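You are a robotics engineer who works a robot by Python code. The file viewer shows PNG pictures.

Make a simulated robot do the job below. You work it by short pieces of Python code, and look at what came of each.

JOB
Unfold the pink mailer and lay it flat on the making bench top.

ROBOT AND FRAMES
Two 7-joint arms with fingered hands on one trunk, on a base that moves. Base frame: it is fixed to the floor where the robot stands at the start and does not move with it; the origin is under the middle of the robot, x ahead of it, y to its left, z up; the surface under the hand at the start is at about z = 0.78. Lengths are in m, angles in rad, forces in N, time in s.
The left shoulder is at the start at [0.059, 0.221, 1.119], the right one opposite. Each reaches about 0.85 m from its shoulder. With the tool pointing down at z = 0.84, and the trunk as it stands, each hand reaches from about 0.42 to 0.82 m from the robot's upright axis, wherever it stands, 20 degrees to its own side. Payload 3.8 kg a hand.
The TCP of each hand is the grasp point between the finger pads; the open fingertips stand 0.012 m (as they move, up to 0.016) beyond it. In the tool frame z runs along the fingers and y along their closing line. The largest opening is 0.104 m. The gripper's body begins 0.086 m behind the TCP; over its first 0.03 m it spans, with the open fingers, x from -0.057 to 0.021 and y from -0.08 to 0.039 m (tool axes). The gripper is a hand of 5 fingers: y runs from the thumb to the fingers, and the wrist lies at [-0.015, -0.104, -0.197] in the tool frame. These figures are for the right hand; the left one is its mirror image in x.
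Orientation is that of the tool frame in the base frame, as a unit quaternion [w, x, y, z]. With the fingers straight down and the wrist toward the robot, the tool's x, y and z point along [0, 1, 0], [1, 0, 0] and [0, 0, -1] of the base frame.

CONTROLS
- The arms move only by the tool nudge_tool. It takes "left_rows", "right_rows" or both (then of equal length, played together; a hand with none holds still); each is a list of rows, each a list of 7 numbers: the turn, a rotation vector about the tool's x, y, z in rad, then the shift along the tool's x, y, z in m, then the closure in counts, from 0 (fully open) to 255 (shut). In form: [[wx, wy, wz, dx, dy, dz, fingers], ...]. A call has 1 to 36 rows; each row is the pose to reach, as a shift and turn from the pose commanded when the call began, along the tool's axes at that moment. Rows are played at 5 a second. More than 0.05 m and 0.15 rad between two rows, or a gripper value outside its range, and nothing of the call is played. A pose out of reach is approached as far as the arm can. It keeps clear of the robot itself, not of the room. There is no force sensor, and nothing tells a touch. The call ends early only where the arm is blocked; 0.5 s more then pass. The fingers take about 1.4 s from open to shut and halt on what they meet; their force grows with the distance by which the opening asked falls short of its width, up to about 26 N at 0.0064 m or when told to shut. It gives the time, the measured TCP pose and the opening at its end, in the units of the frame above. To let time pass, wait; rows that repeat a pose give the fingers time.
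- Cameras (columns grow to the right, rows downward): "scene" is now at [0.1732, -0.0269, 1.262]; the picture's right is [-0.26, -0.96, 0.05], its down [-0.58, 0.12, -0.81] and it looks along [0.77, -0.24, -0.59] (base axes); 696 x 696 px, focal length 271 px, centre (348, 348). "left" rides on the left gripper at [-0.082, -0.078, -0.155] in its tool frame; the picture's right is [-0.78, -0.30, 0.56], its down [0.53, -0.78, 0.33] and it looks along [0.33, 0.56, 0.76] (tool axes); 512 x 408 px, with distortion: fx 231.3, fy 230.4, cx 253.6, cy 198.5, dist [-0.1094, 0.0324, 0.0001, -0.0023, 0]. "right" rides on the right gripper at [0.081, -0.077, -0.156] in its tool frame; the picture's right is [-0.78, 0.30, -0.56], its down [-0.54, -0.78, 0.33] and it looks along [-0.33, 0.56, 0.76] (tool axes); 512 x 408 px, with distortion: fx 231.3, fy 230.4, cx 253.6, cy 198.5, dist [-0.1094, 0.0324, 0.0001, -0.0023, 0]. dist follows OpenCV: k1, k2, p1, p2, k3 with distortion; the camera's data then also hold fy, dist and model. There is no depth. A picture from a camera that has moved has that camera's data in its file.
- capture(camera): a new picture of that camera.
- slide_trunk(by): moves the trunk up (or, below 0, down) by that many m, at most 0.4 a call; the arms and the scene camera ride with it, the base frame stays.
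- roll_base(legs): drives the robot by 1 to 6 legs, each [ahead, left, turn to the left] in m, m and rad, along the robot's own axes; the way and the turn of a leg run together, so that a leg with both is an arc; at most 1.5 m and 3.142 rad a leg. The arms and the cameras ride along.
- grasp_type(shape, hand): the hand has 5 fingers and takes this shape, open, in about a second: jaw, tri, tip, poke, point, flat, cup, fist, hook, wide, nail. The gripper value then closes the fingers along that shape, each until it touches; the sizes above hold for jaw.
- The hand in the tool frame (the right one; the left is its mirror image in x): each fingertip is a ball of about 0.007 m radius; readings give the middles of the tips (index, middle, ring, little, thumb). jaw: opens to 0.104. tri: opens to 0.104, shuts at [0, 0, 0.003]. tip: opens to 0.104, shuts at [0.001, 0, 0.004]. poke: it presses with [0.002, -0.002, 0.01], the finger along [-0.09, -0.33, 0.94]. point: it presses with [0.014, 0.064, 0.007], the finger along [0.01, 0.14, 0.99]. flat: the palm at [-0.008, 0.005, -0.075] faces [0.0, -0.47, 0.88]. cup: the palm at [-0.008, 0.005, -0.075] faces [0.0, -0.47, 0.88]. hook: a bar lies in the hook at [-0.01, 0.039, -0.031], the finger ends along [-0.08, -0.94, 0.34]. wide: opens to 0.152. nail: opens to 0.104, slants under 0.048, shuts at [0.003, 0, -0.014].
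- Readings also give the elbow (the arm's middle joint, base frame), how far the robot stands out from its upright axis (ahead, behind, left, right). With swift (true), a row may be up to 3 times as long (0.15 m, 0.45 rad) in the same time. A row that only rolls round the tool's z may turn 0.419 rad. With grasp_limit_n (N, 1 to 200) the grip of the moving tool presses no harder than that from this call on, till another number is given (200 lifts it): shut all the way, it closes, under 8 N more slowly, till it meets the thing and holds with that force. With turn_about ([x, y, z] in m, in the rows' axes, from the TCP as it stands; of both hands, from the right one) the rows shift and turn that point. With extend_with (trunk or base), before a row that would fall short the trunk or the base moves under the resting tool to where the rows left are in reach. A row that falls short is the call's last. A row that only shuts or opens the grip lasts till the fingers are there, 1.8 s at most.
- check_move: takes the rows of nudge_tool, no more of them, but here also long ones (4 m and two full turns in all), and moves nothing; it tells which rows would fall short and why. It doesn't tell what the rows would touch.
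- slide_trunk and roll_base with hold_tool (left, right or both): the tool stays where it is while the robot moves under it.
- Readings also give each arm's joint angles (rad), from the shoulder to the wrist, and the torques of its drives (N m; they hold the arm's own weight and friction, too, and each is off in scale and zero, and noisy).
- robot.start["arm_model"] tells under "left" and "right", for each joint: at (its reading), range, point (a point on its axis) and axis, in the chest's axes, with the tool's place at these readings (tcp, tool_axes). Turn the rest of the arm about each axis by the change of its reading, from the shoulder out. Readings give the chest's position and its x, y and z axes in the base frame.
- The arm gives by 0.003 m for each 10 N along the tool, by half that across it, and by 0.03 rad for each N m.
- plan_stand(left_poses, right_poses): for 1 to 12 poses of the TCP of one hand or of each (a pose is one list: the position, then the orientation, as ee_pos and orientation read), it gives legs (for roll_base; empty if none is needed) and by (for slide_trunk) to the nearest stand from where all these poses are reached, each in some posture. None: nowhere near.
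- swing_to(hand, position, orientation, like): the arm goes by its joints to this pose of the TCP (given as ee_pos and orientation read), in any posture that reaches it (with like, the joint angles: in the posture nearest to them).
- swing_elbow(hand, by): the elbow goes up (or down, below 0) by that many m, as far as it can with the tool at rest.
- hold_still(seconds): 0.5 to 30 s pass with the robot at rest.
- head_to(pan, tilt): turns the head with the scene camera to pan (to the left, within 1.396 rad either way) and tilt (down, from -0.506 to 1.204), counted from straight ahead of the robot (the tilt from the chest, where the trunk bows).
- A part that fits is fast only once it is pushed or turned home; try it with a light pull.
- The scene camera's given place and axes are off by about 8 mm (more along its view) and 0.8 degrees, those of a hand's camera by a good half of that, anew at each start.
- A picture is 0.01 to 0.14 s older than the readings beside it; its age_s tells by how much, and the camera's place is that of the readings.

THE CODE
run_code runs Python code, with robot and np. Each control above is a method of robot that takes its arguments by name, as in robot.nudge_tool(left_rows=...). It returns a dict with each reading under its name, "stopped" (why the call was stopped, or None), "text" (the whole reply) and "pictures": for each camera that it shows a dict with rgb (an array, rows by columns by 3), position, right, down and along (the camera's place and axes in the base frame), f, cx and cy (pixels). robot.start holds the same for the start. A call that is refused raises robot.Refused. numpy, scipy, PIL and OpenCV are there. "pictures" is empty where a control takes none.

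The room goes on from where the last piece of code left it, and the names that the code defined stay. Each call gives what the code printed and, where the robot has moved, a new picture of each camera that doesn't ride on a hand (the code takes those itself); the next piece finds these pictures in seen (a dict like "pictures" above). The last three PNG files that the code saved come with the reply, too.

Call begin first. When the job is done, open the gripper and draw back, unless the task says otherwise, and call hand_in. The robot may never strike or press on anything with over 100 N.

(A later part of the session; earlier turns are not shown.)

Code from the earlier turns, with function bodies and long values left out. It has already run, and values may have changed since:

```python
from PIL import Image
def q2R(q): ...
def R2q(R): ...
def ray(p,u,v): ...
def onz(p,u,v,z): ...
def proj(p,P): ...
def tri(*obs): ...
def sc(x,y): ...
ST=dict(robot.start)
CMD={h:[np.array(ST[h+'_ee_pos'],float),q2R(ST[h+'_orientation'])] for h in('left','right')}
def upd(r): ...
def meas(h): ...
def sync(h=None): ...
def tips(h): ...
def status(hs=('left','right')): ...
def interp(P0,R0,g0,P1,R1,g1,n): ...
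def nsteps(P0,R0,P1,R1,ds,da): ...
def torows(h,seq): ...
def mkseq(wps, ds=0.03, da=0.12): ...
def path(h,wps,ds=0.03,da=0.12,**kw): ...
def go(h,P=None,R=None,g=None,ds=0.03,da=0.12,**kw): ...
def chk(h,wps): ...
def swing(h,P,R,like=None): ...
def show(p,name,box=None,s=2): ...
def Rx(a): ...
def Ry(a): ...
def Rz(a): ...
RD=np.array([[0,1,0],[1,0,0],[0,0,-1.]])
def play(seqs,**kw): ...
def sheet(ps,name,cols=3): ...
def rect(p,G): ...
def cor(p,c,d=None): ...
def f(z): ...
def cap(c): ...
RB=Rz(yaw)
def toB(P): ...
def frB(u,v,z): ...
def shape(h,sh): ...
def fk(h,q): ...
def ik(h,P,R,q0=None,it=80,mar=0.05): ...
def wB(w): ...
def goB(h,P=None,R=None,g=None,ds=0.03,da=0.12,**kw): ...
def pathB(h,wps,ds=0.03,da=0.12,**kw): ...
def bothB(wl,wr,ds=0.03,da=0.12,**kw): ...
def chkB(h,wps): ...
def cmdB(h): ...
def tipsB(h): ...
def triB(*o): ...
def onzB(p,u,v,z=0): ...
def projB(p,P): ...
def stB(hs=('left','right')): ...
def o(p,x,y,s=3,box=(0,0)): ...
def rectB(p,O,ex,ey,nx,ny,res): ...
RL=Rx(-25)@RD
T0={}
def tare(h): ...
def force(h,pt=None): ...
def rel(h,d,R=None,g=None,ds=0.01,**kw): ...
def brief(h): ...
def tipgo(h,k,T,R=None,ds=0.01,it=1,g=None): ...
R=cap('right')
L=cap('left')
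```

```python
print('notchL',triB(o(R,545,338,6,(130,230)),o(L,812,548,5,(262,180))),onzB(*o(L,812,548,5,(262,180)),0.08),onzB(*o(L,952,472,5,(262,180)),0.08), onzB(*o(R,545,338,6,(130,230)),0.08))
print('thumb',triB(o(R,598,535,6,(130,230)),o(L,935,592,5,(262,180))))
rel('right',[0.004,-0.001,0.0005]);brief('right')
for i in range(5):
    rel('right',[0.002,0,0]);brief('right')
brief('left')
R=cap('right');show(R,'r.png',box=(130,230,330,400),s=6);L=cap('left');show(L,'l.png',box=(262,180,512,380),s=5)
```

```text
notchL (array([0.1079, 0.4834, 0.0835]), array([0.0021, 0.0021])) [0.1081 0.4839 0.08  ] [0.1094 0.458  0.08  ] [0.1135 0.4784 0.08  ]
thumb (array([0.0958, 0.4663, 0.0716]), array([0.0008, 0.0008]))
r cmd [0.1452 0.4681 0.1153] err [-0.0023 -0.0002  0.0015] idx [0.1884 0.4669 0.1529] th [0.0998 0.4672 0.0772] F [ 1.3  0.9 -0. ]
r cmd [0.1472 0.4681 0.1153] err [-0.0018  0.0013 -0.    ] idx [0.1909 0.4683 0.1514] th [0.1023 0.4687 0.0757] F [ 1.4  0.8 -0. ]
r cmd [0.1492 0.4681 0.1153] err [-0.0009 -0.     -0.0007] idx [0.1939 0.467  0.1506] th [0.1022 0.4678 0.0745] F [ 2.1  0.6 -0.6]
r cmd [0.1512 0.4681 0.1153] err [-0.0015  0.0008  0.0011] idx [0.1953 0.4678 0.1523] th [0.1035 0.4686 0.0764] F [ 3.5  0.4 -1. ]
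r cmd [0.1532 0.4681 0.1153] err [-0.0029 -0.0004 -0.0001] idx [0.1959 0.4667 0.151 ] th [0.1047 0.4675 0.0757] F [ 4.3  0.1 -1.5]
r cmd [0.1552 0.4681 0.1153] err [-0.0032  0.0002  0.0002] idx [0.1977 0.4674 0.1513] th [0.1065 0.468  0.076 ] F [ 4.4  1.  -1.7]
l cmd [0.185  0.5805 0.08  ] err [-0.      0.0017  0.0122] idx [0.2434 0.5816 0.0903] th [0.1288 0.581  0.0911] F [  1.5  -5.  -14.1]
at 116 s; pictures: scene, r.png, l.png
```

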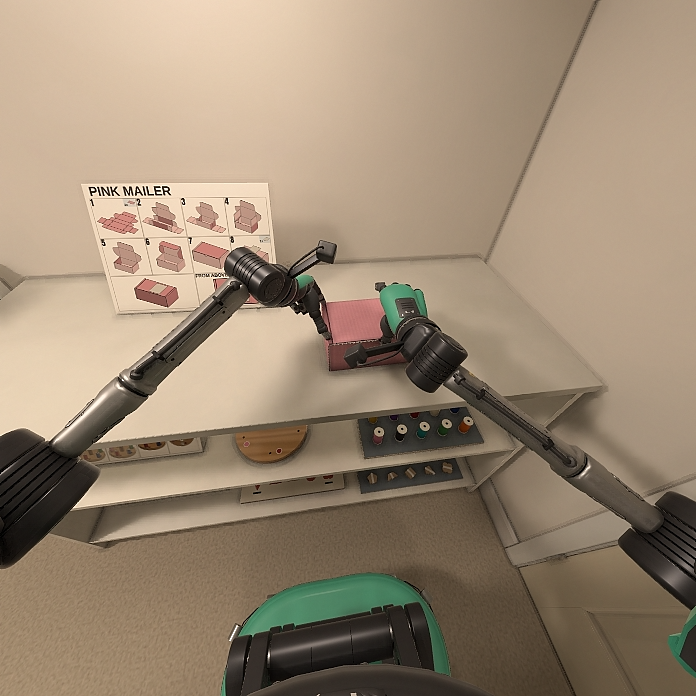

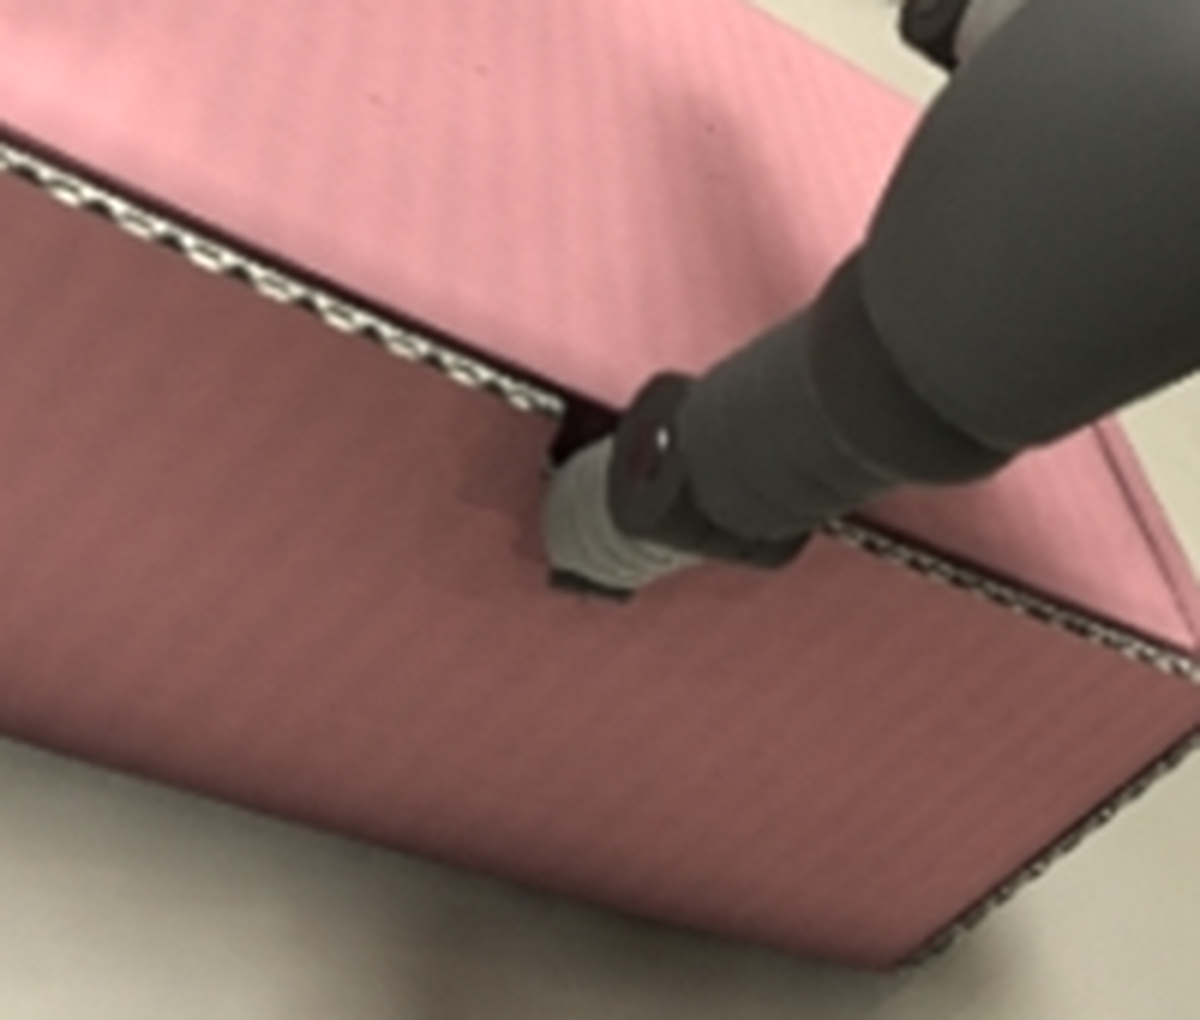

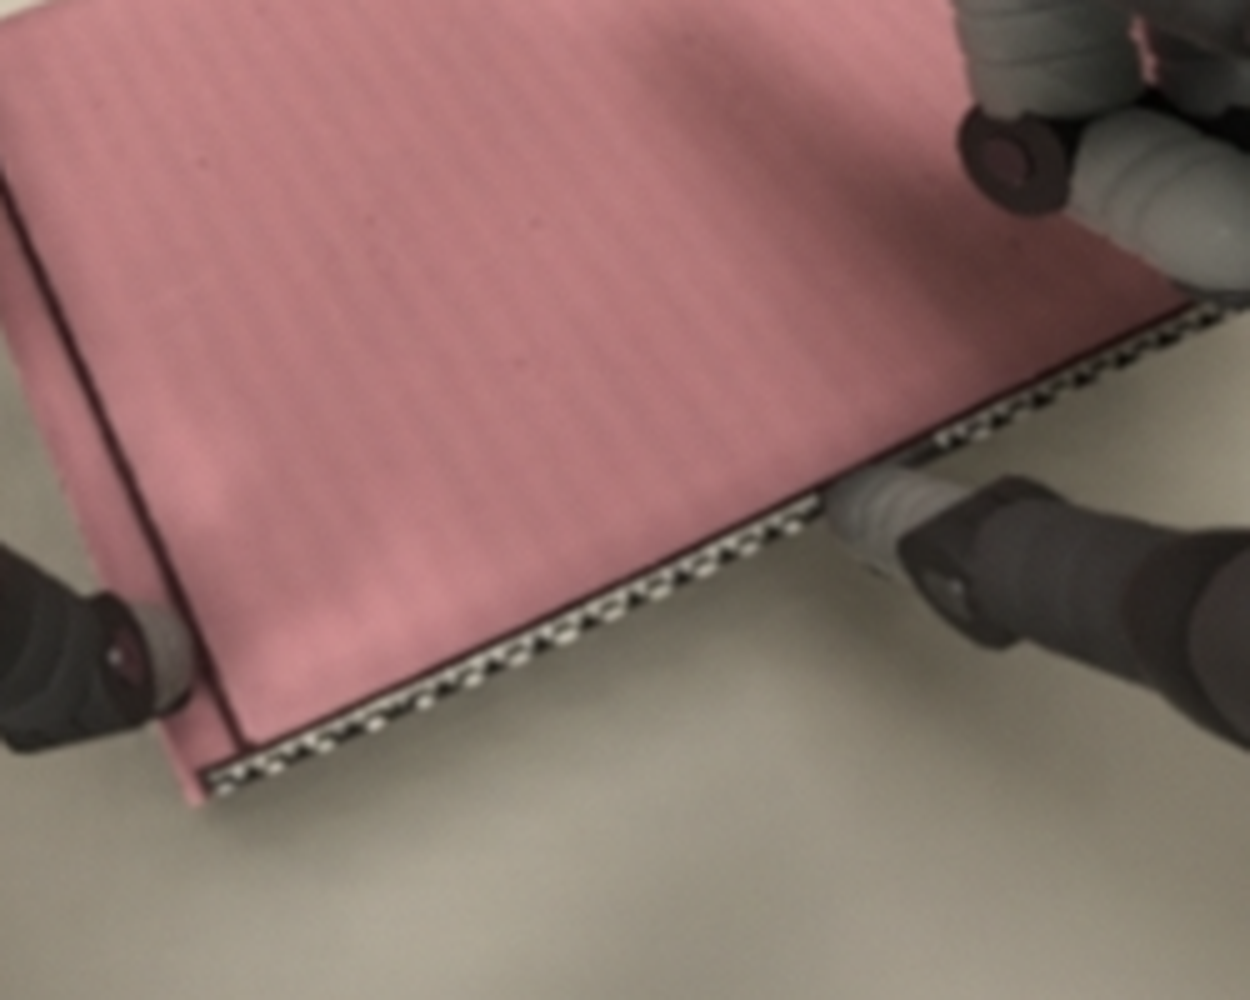

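```python
ims=[]
def crop(p,box,s): return dict(rgb=np.array(Image.fromarray(p['rgb']).crop(box).resize((int((box[2]-box[0])*s),int((box[3]-box[1])*s)),Image.LANCZOS)))
for d in([0.0015,0,0.003],[0.001,0,0.003],[0.001,0,0.004]):
    rel('right',d,ds=0.002);brief('right');ims+=[crop(cap('right'),(130,230,330,380),4),crop(cap('left'),(312,200,512,350),4)]
sheet(ims,'r.png',2)
```

```text
r cmd [0.1567 0.4681 0.1183] err [-0.0017 -0.0004 -0.001 ] idx [0.2006 0.4668 0.1531] th [0.1119 0.4682 0.0809] F [4.4 1.  0.7]
r cmd [0.1577 0.4681 0.1213] err [-0.0011 -0.001  -0.0003] idx [0.2022 0.4662 0.1569] th [0.1136 0.4677 0.0845] F [2.5 0.8 1.9]
r cmd [0.1587 0.4681 0.1253] err [-0.0007 -0.0002 -0.0016] idx [0.2035 0.4669 0.1597] th [0.1151 0.4686 0.0871] F [4.6 0.8 0.4]
at 122 s; pictures: scene, r.png
```

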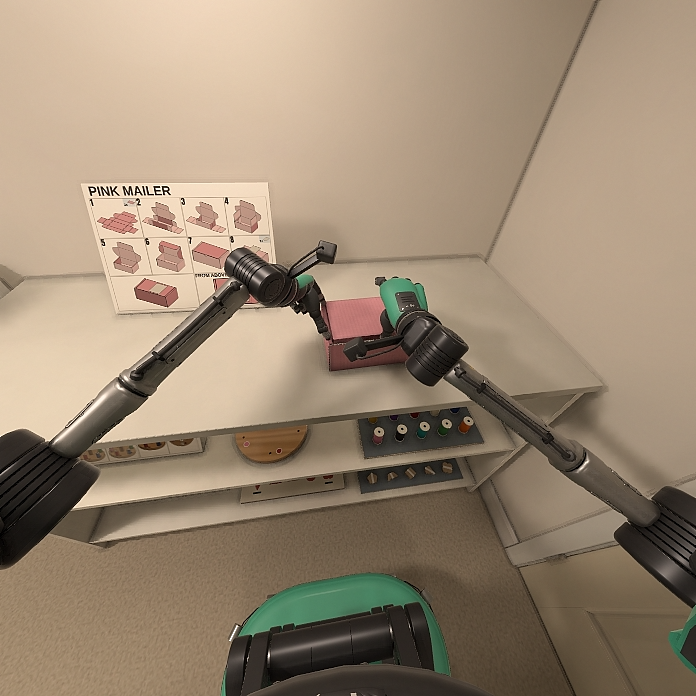

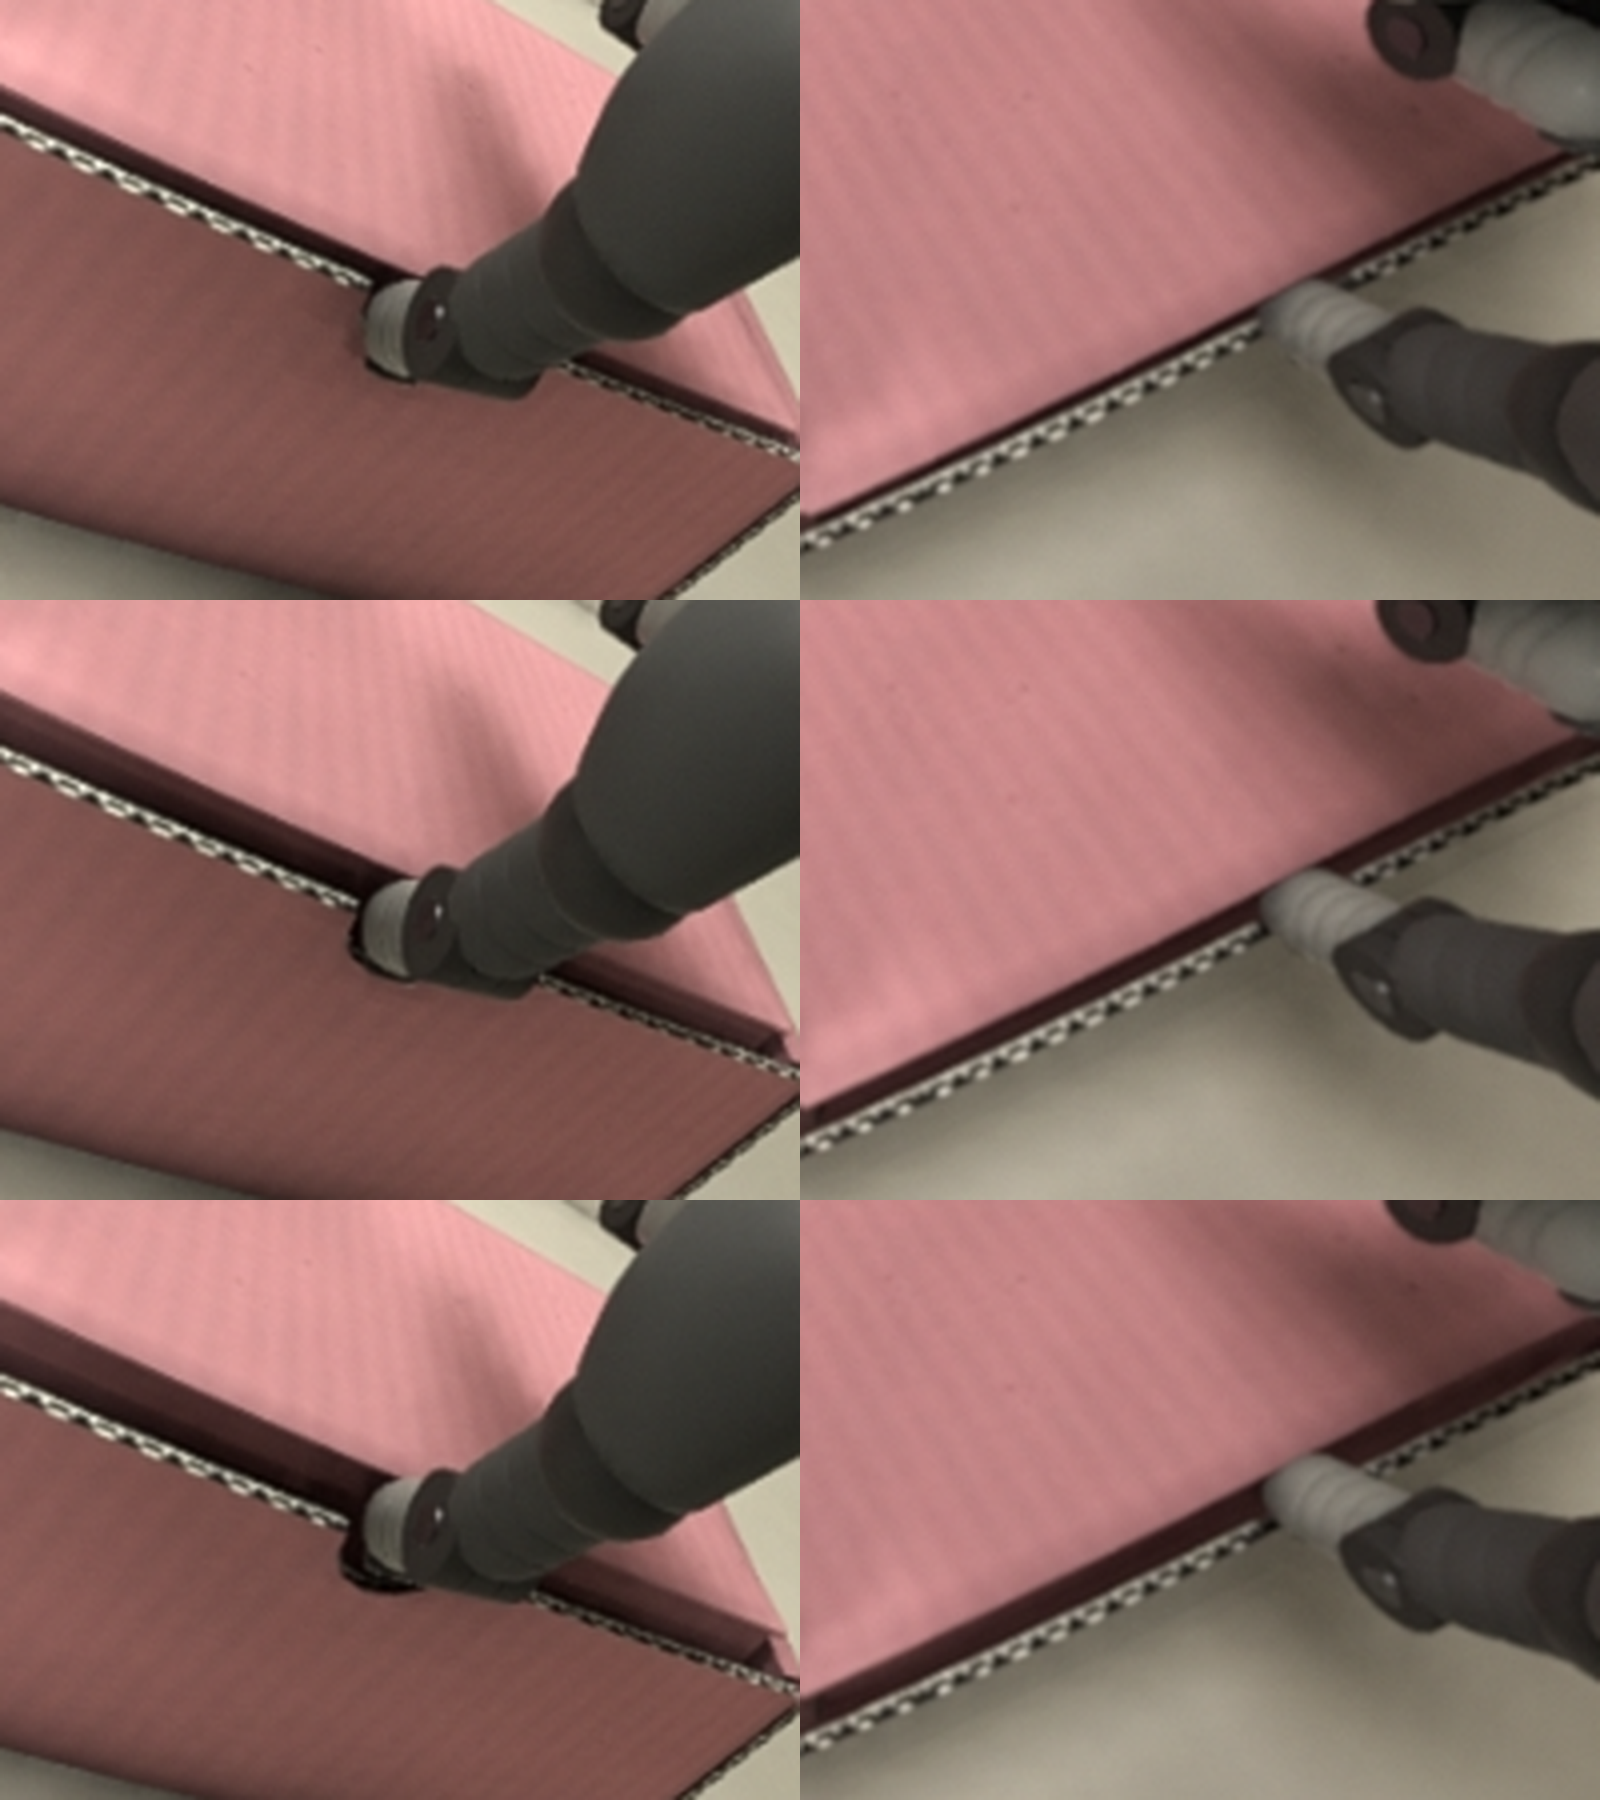

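```python
th_off=cmdB('right')[1]@np.array(ST['right_fingertips'][4])
c0=cmdB('right')[0]+th_off;Hc=np.array([0.2525,c0[1],0.080]);r0=np.linalg.norm(c0-Hc);a0=np.degrees(np.arctan2(c0[2]-Hc[2],Hc[0]-c0[0]));print(r0,a0)
def arcpt(a,r): return Hc+r*np.array([-np.cos(np.radians(a)),0,np.sin(np.radians(a))])-th_off
ims=[]
for A in([6,8,10],[12,14,16,18]):
    pathB('right',[(arcpt(a,r0-0.0001*(a-a0)),) for a in A],ds=0.003);brief('right');ims+=[cap('right'),cap('left')]
sheet(ims,'r.png',2);brief('left')
```

```text
0.13693488798669443 3.6427287884325255
r cmd [0.1612 0.4681 0.1403] err [-0.0022  0.0015 -0.0017] idx [0.2045 0.4686 0.1746] th [0.1136 0.4691 0.0978] F [-0.9 -0.2  1. ]
r cmd [0.1665 0.4681 0.1585] err [-0.0017  0.0007  0.0007] idx [0.2103 0.4679 0.1952] th [0.1194 0.4682 0.1184] F [ 2.5  0.7 -0.1]
l cmd [0.185  0.5805 0.08  ] err [0.0011 0.0022 0.0124] idx [0.2394 0.5809 0.0895] th [0.1293 0.5817 0.0917] F [ -1.4  -3.6 -14.2]
at 129 s; pictures: scene, r.png
```

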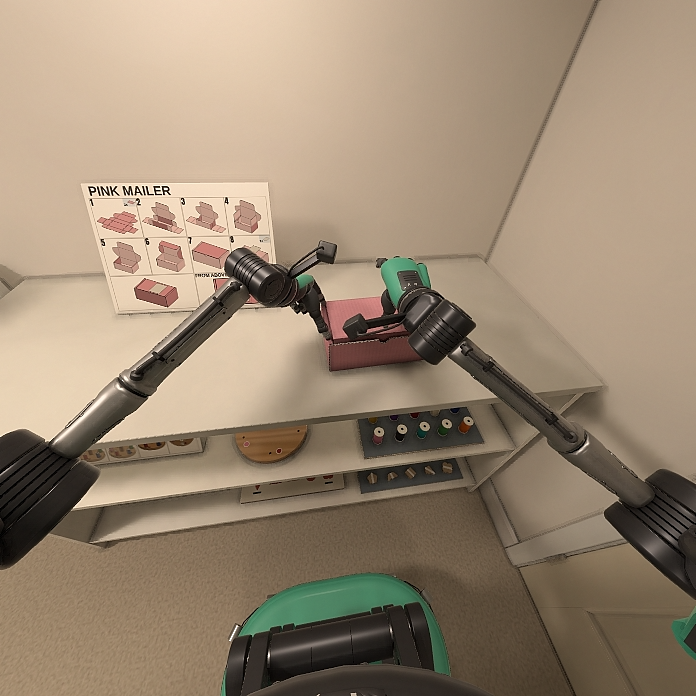

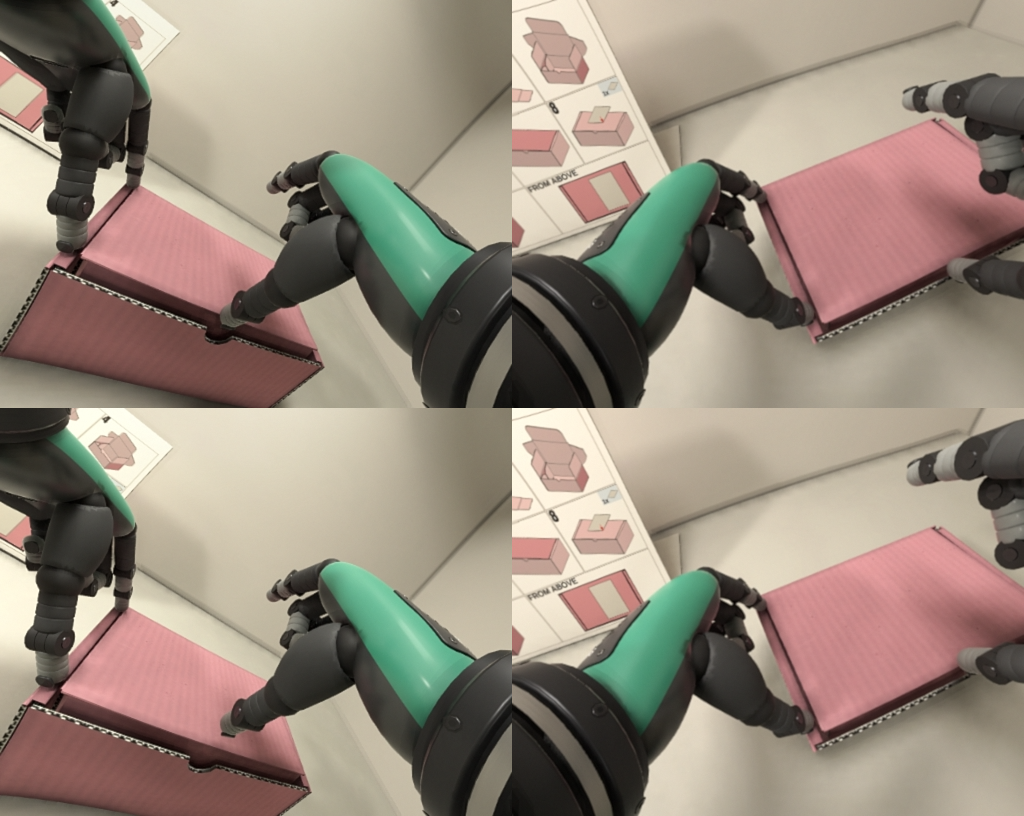

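```python
tipgo('right',4,[0.095,0.4675,0.11]);tipgo('right',4,[0.10,0.4675,0.083]);tare('right');brief('right')
R=cap('right');L=cap('left')
ims=[crop(R,(30,200,330,400),2.7),crop(L,(212,200,512,400),2.7)]
tipgo('right',4,[0.112,0.4675,0.083],ds=0.003);brief('right')
for i in range(3):
    rel('right',[0.003,0,0.0005],ds=0.002);brief('right')
ims+=[crop(cap('right'),(30,200,330,400),2.7),crop(cap('left'),(212,200,512,400),2.7)]
sheet(ims,'r.png',2)
```

```text
r cmd [0.1454 0.4679 0.1238] err [0.0024 0.0019 0.0012] idx [0.1933 0.4688 0.161 ] th [0.1023 0.4694 0.0843] F [0. 0. 0.]
r cmd [0.1574 0.4679 0.1238] err [-0.0004  0.002   0.0006] idx [0.2025 0.4689 0.1604] th [0.1115 0.4695 0.0837] F [-0.9  0.1  0.3]
r cmd [0.1604 0.4679 0.1243] err [-0.0007  0.0004  0.0006] idx [0.2051 0.4672 0.1609] th [0.1141 0.4679 0.0849] F [2.1 0.1 0.2]
r cmd [0.1634 0.4679 0.1248] err [-0.0019  0.0007 -0.0009] idx [0.207  0.4676 0.1598] th [0.1152 0.4672 0.0844] F [2.9 0.3 1. ]
r cmd [0.1664 0.4679 0.1253] err [-0.0015  0.002  -0.0011] idx [0.2105 0.469  0.1601] th [0.121  0.4699 0.0863] F [5.5 1.7 0.2]
at 137 s; pictures: scene, r.png
```

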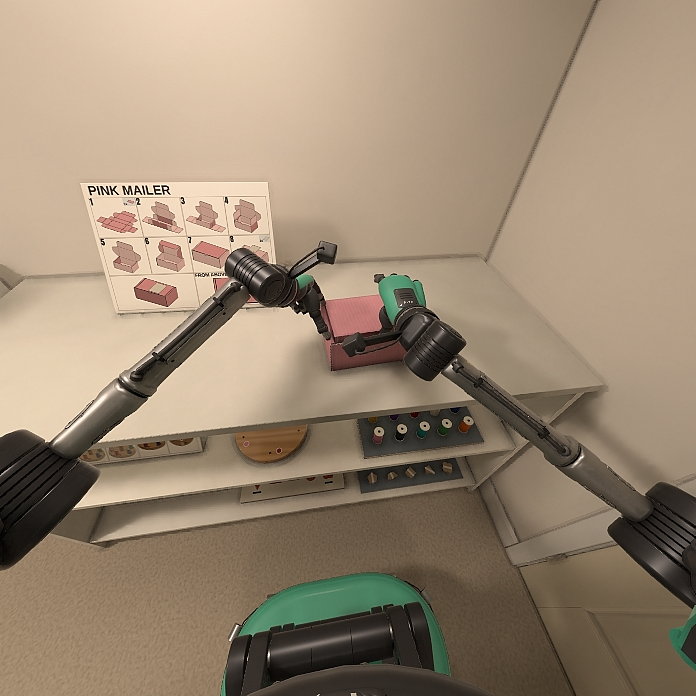

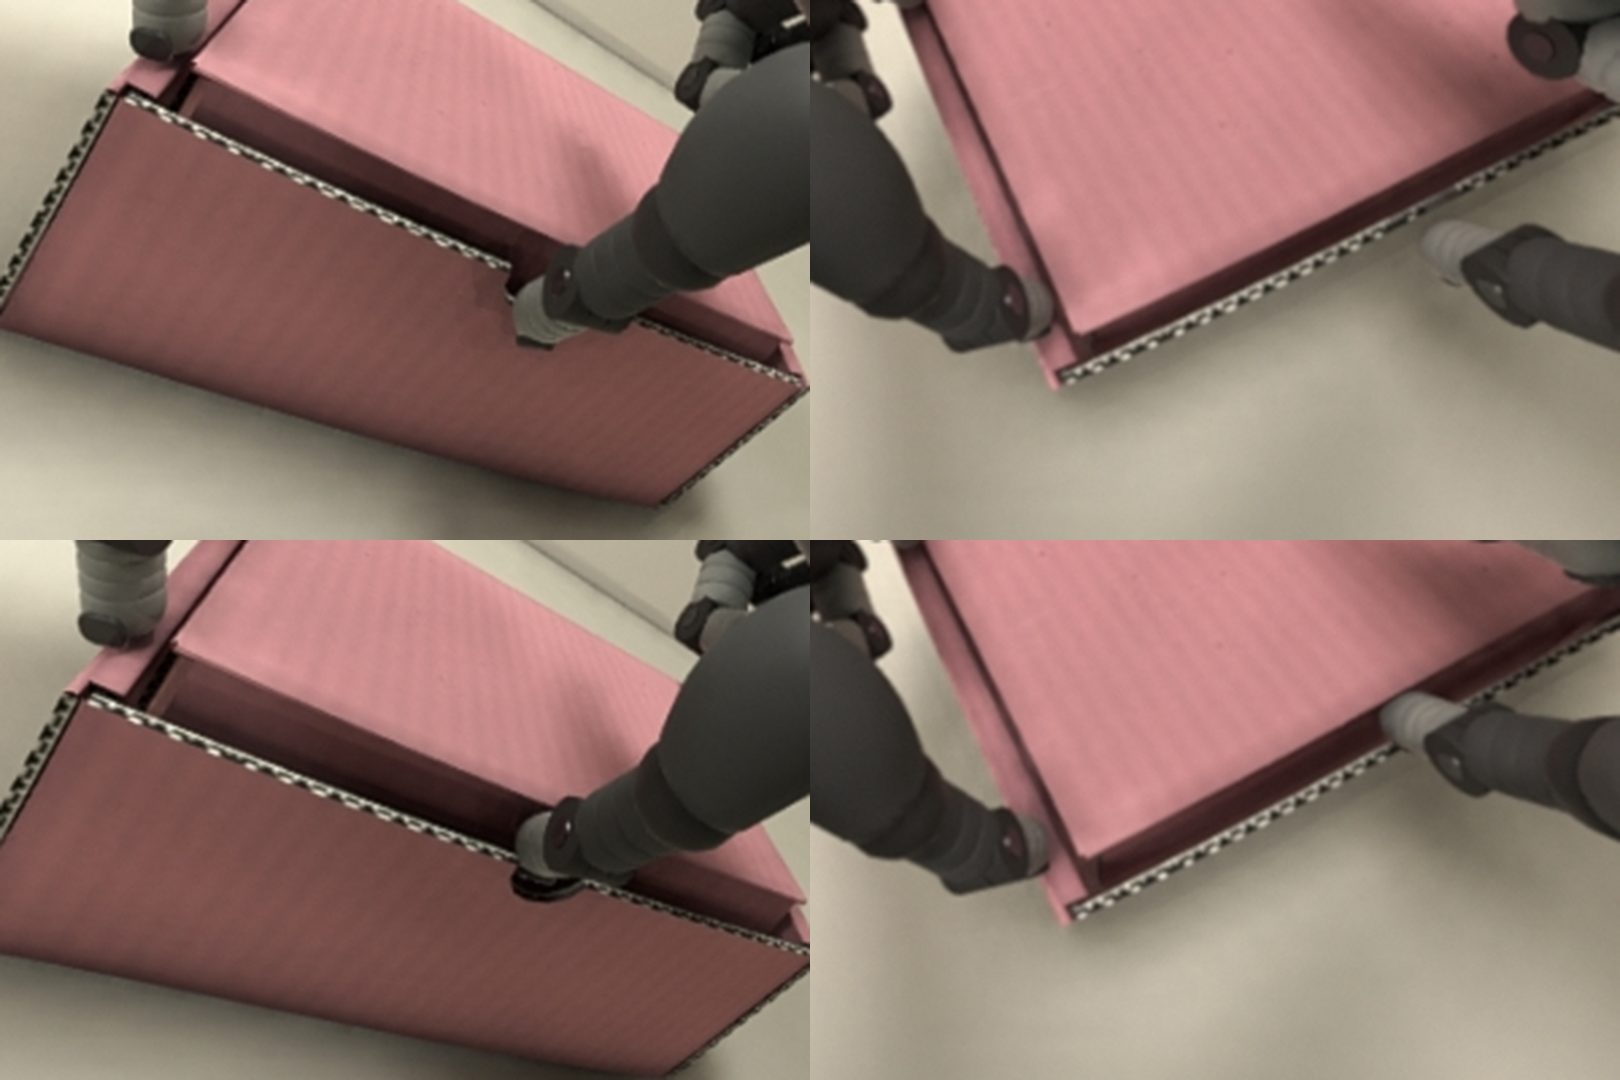

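```python
R=cap('right');L=cap('left');S=cap('scene');brief('left');brief('right')
show(R,'r.png',s=3);show(L,'l.png',s=3)
```

```text
l cmd [0.185  0.5805 0.08  ] err [0.0008 0.0029 0.0107] idx [0.239  0.5816 0.0893] th [0.129  0.5822 0.09  ] F [ -0.1  -3.9 -13.3]
r cmd [0.1664 0.4679 0.1253] err [-0.0015  0.002  -0.0011] idx [0.2105 0.469  0.1601] th [0.121  0.4699 0.0863] F [5.5 1.7 0.2]
at 140 s; pictures: r.png, l.png
```

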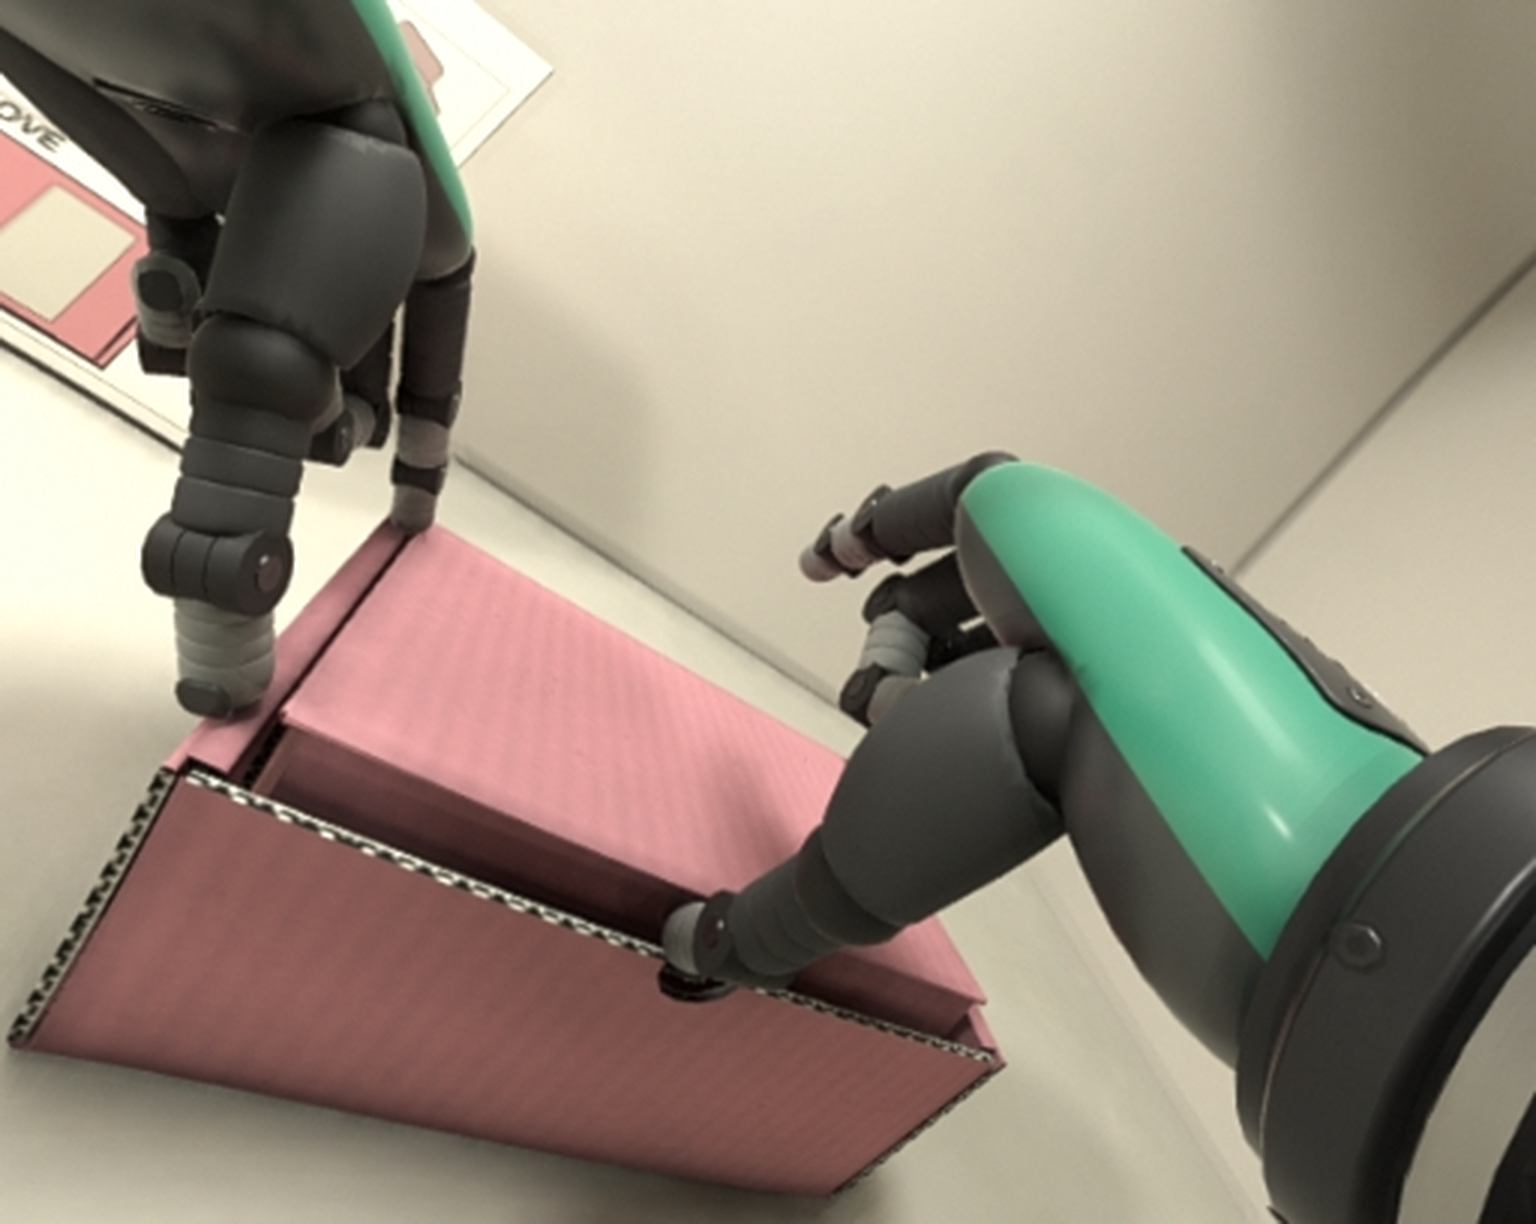

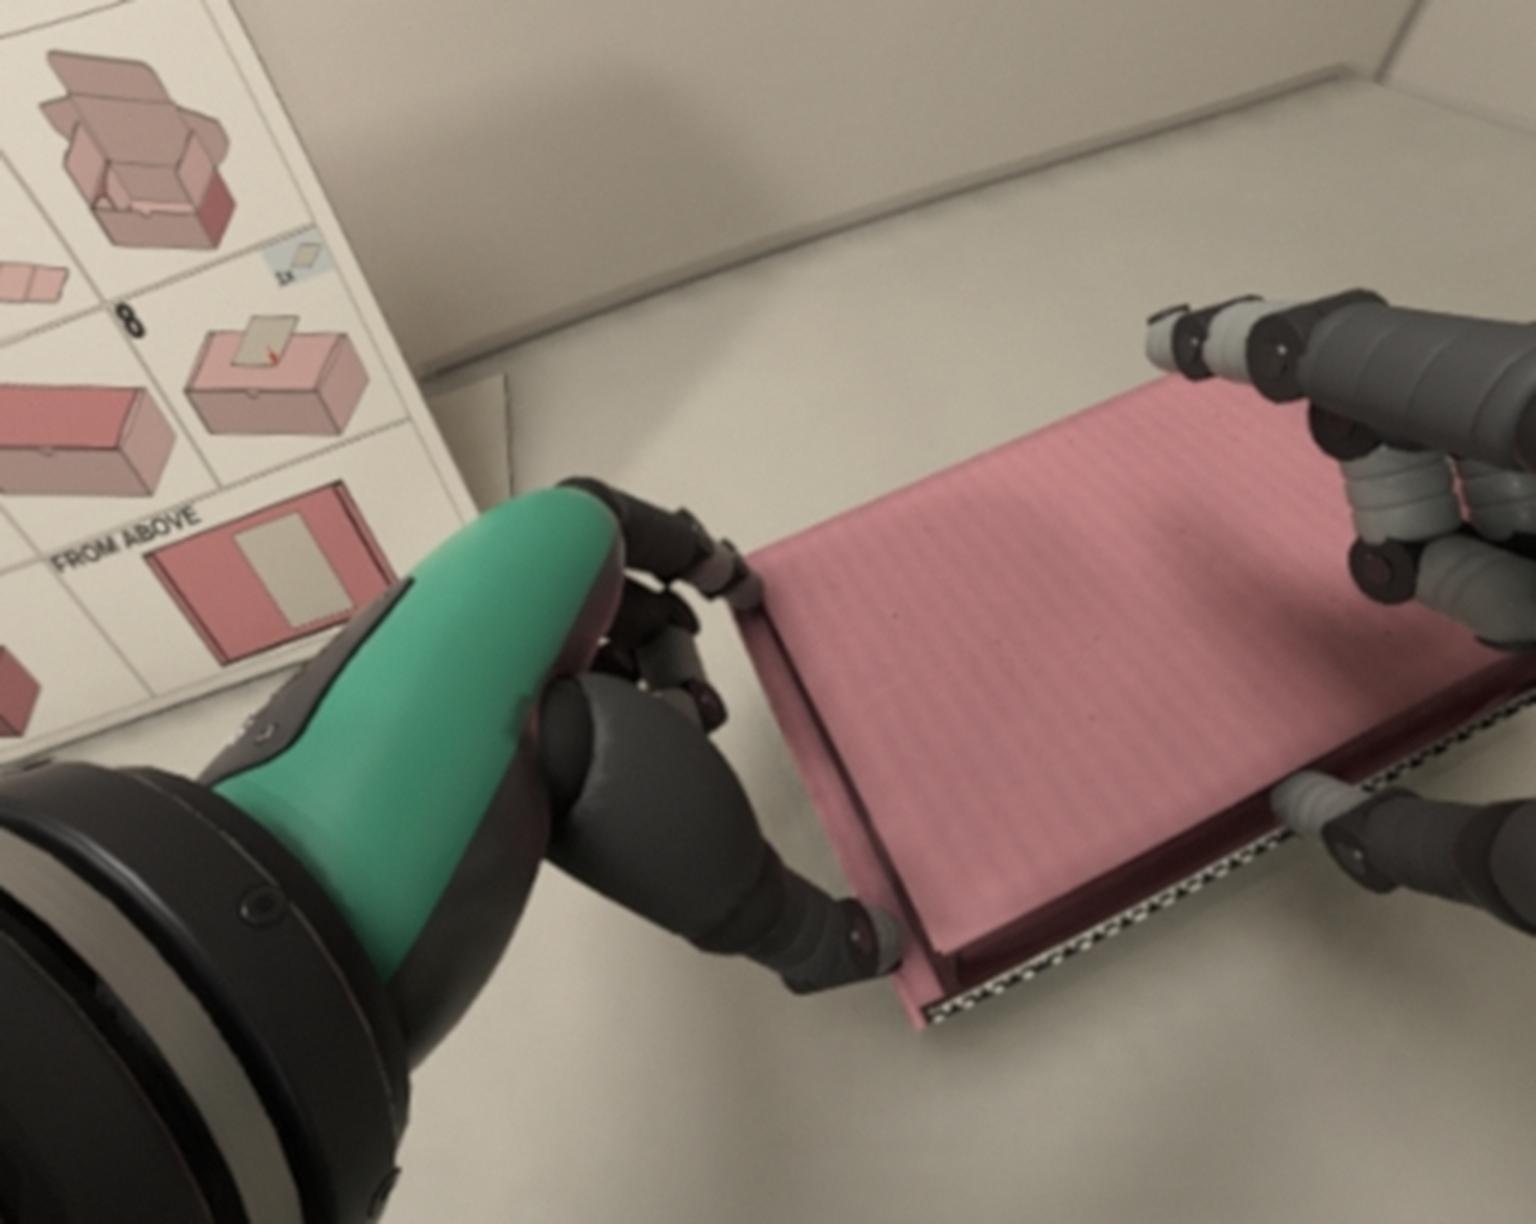

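```python
print(triB(o(R,283,714),o(L,938,950)),triB(o(R,165,770),o(L,921,1029)))
ims=[]
for i in range(3):
    rel('right',[0.001,0,0.004],ds=0.002);brief('right');ims+=[crop(cap('right'),(30,200,350,400),2.5),crop(cap('left'),(192,170,512,370),2.5)]
sheet(ims,'r.png',2)
```

```text
(array([0.1198, 0.5667, 0.0941]), array([0.0015, 0.0015])) (array([0.1063, 0.5763, 0.0844]), array([0.0017, 0.0017]))
r cmd [0.1674 0.4679 0.1293] err [-0.0016  0.0005 -0.001 ] idx [0.2114 0.4675 0.1641] th [0.1226 0.4699 0.0905] F [2.4 0.9 2.5]
r cmd [0.1684 0.4679 0.1333] err [-0.0019  0.0016  0.0003] idx [0.212  0.4685 0.1696] th [0.1248 0.47   0.0968] F [1.4 0.4 0.6]
r cmd [0.1694 0.4679 0.1373] err [-0.0002  0.0006 -0.0005] idx [0.2147 0.4675 0.1728] th [0.1268 0.4698 0.1   ] F [0.6 0.4 0.5]
at 146 s; pictures: scene, r.png
```

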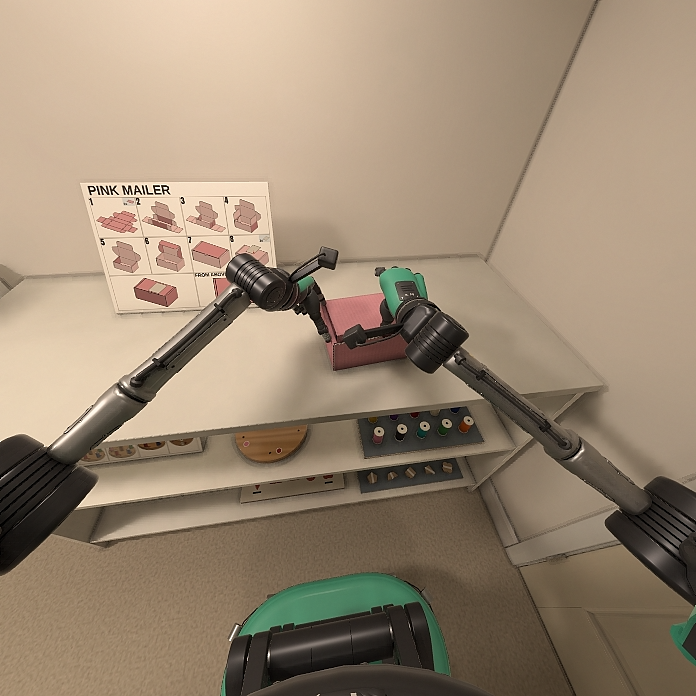

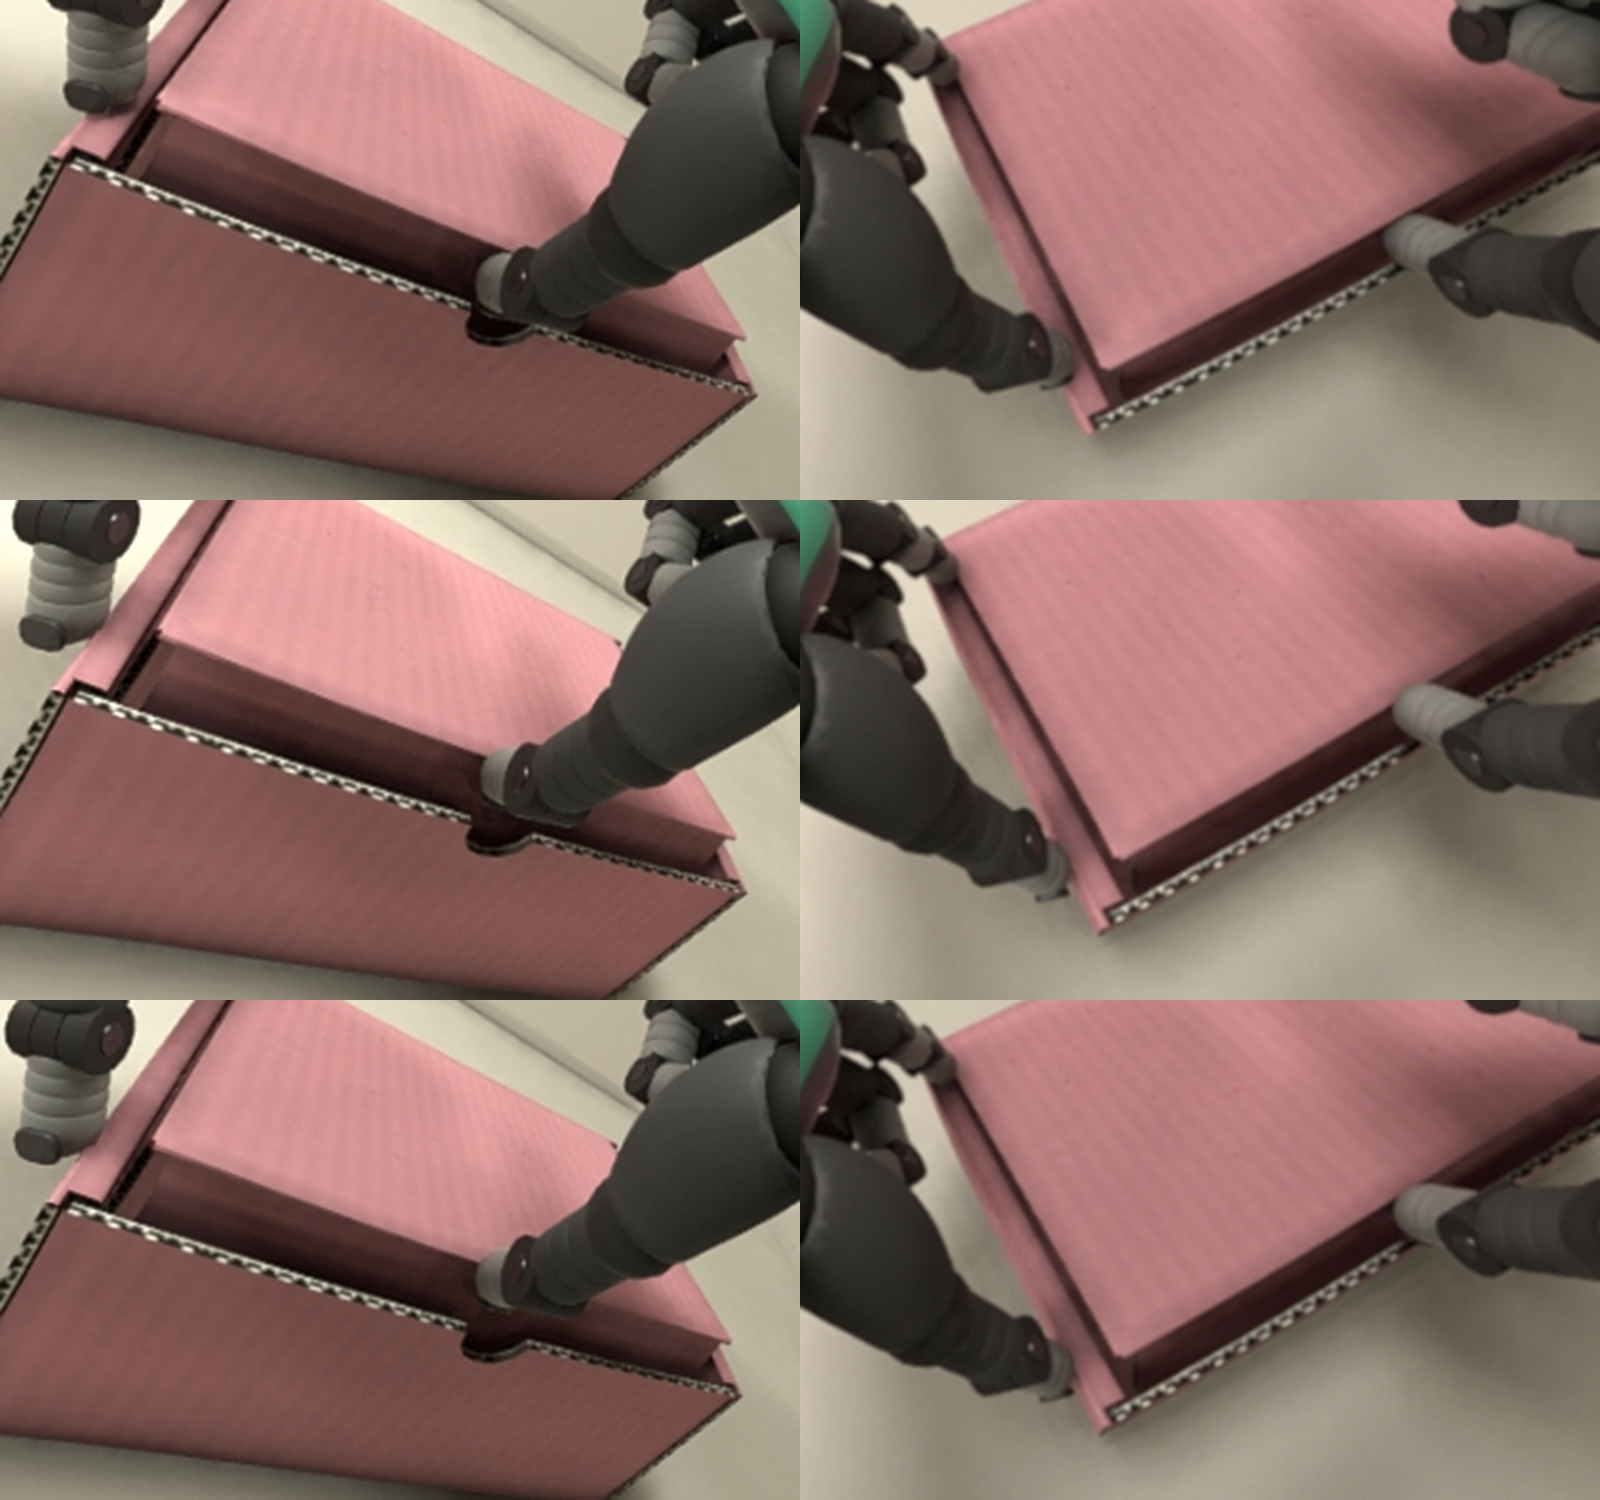

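```python
rel('right',[-0.015,0,0],ds=0.005)
pathB('left',[([0.185,0.584,0.092],),([0.185,0.60,0.115],)],ds=0.006)
R=cap('right');L=cap('left');show(R,'r.png',s=3);show(L,'l.png',s=3);stB()
```

```text
left P [0.1863 0.6015 0.1162] err [0.0013 0.0015 0.0012] aerr [0.    0.    0.001] w 0.1036 idx [0.2441 0.601  0.1146] thumb [0.1276 0.6001 0.1129] 
   q [1.075, 0.36, -0.841, 1.599, 0.634, -1.227, 1.012] tq [11.45, 0.37, 8.88, 2.99, -0.38, 0.67, -0.06] elb [-0.138   0.9201  0.1795]
right P [0.1546 0.4676 0.1357] err [ 0.0002 -0.0003 -0.0016] aerr [ 0.001 -0.001 -0.003] w 0.0913 idx [0.2    0.4664 0.1718] thumb [0.1097 0.468  0.0955] 
   q [0.522, 0.677, -0.609, 2.15, -0.232, -1.035, 0.977] tq [7.46, 2.72, 4.82, 7.18, -0.94, 0.48, -0.16] elb [-0.2713  0.2276  0.1255]
at 151 s; pictures: scene, r.png, l.png
```

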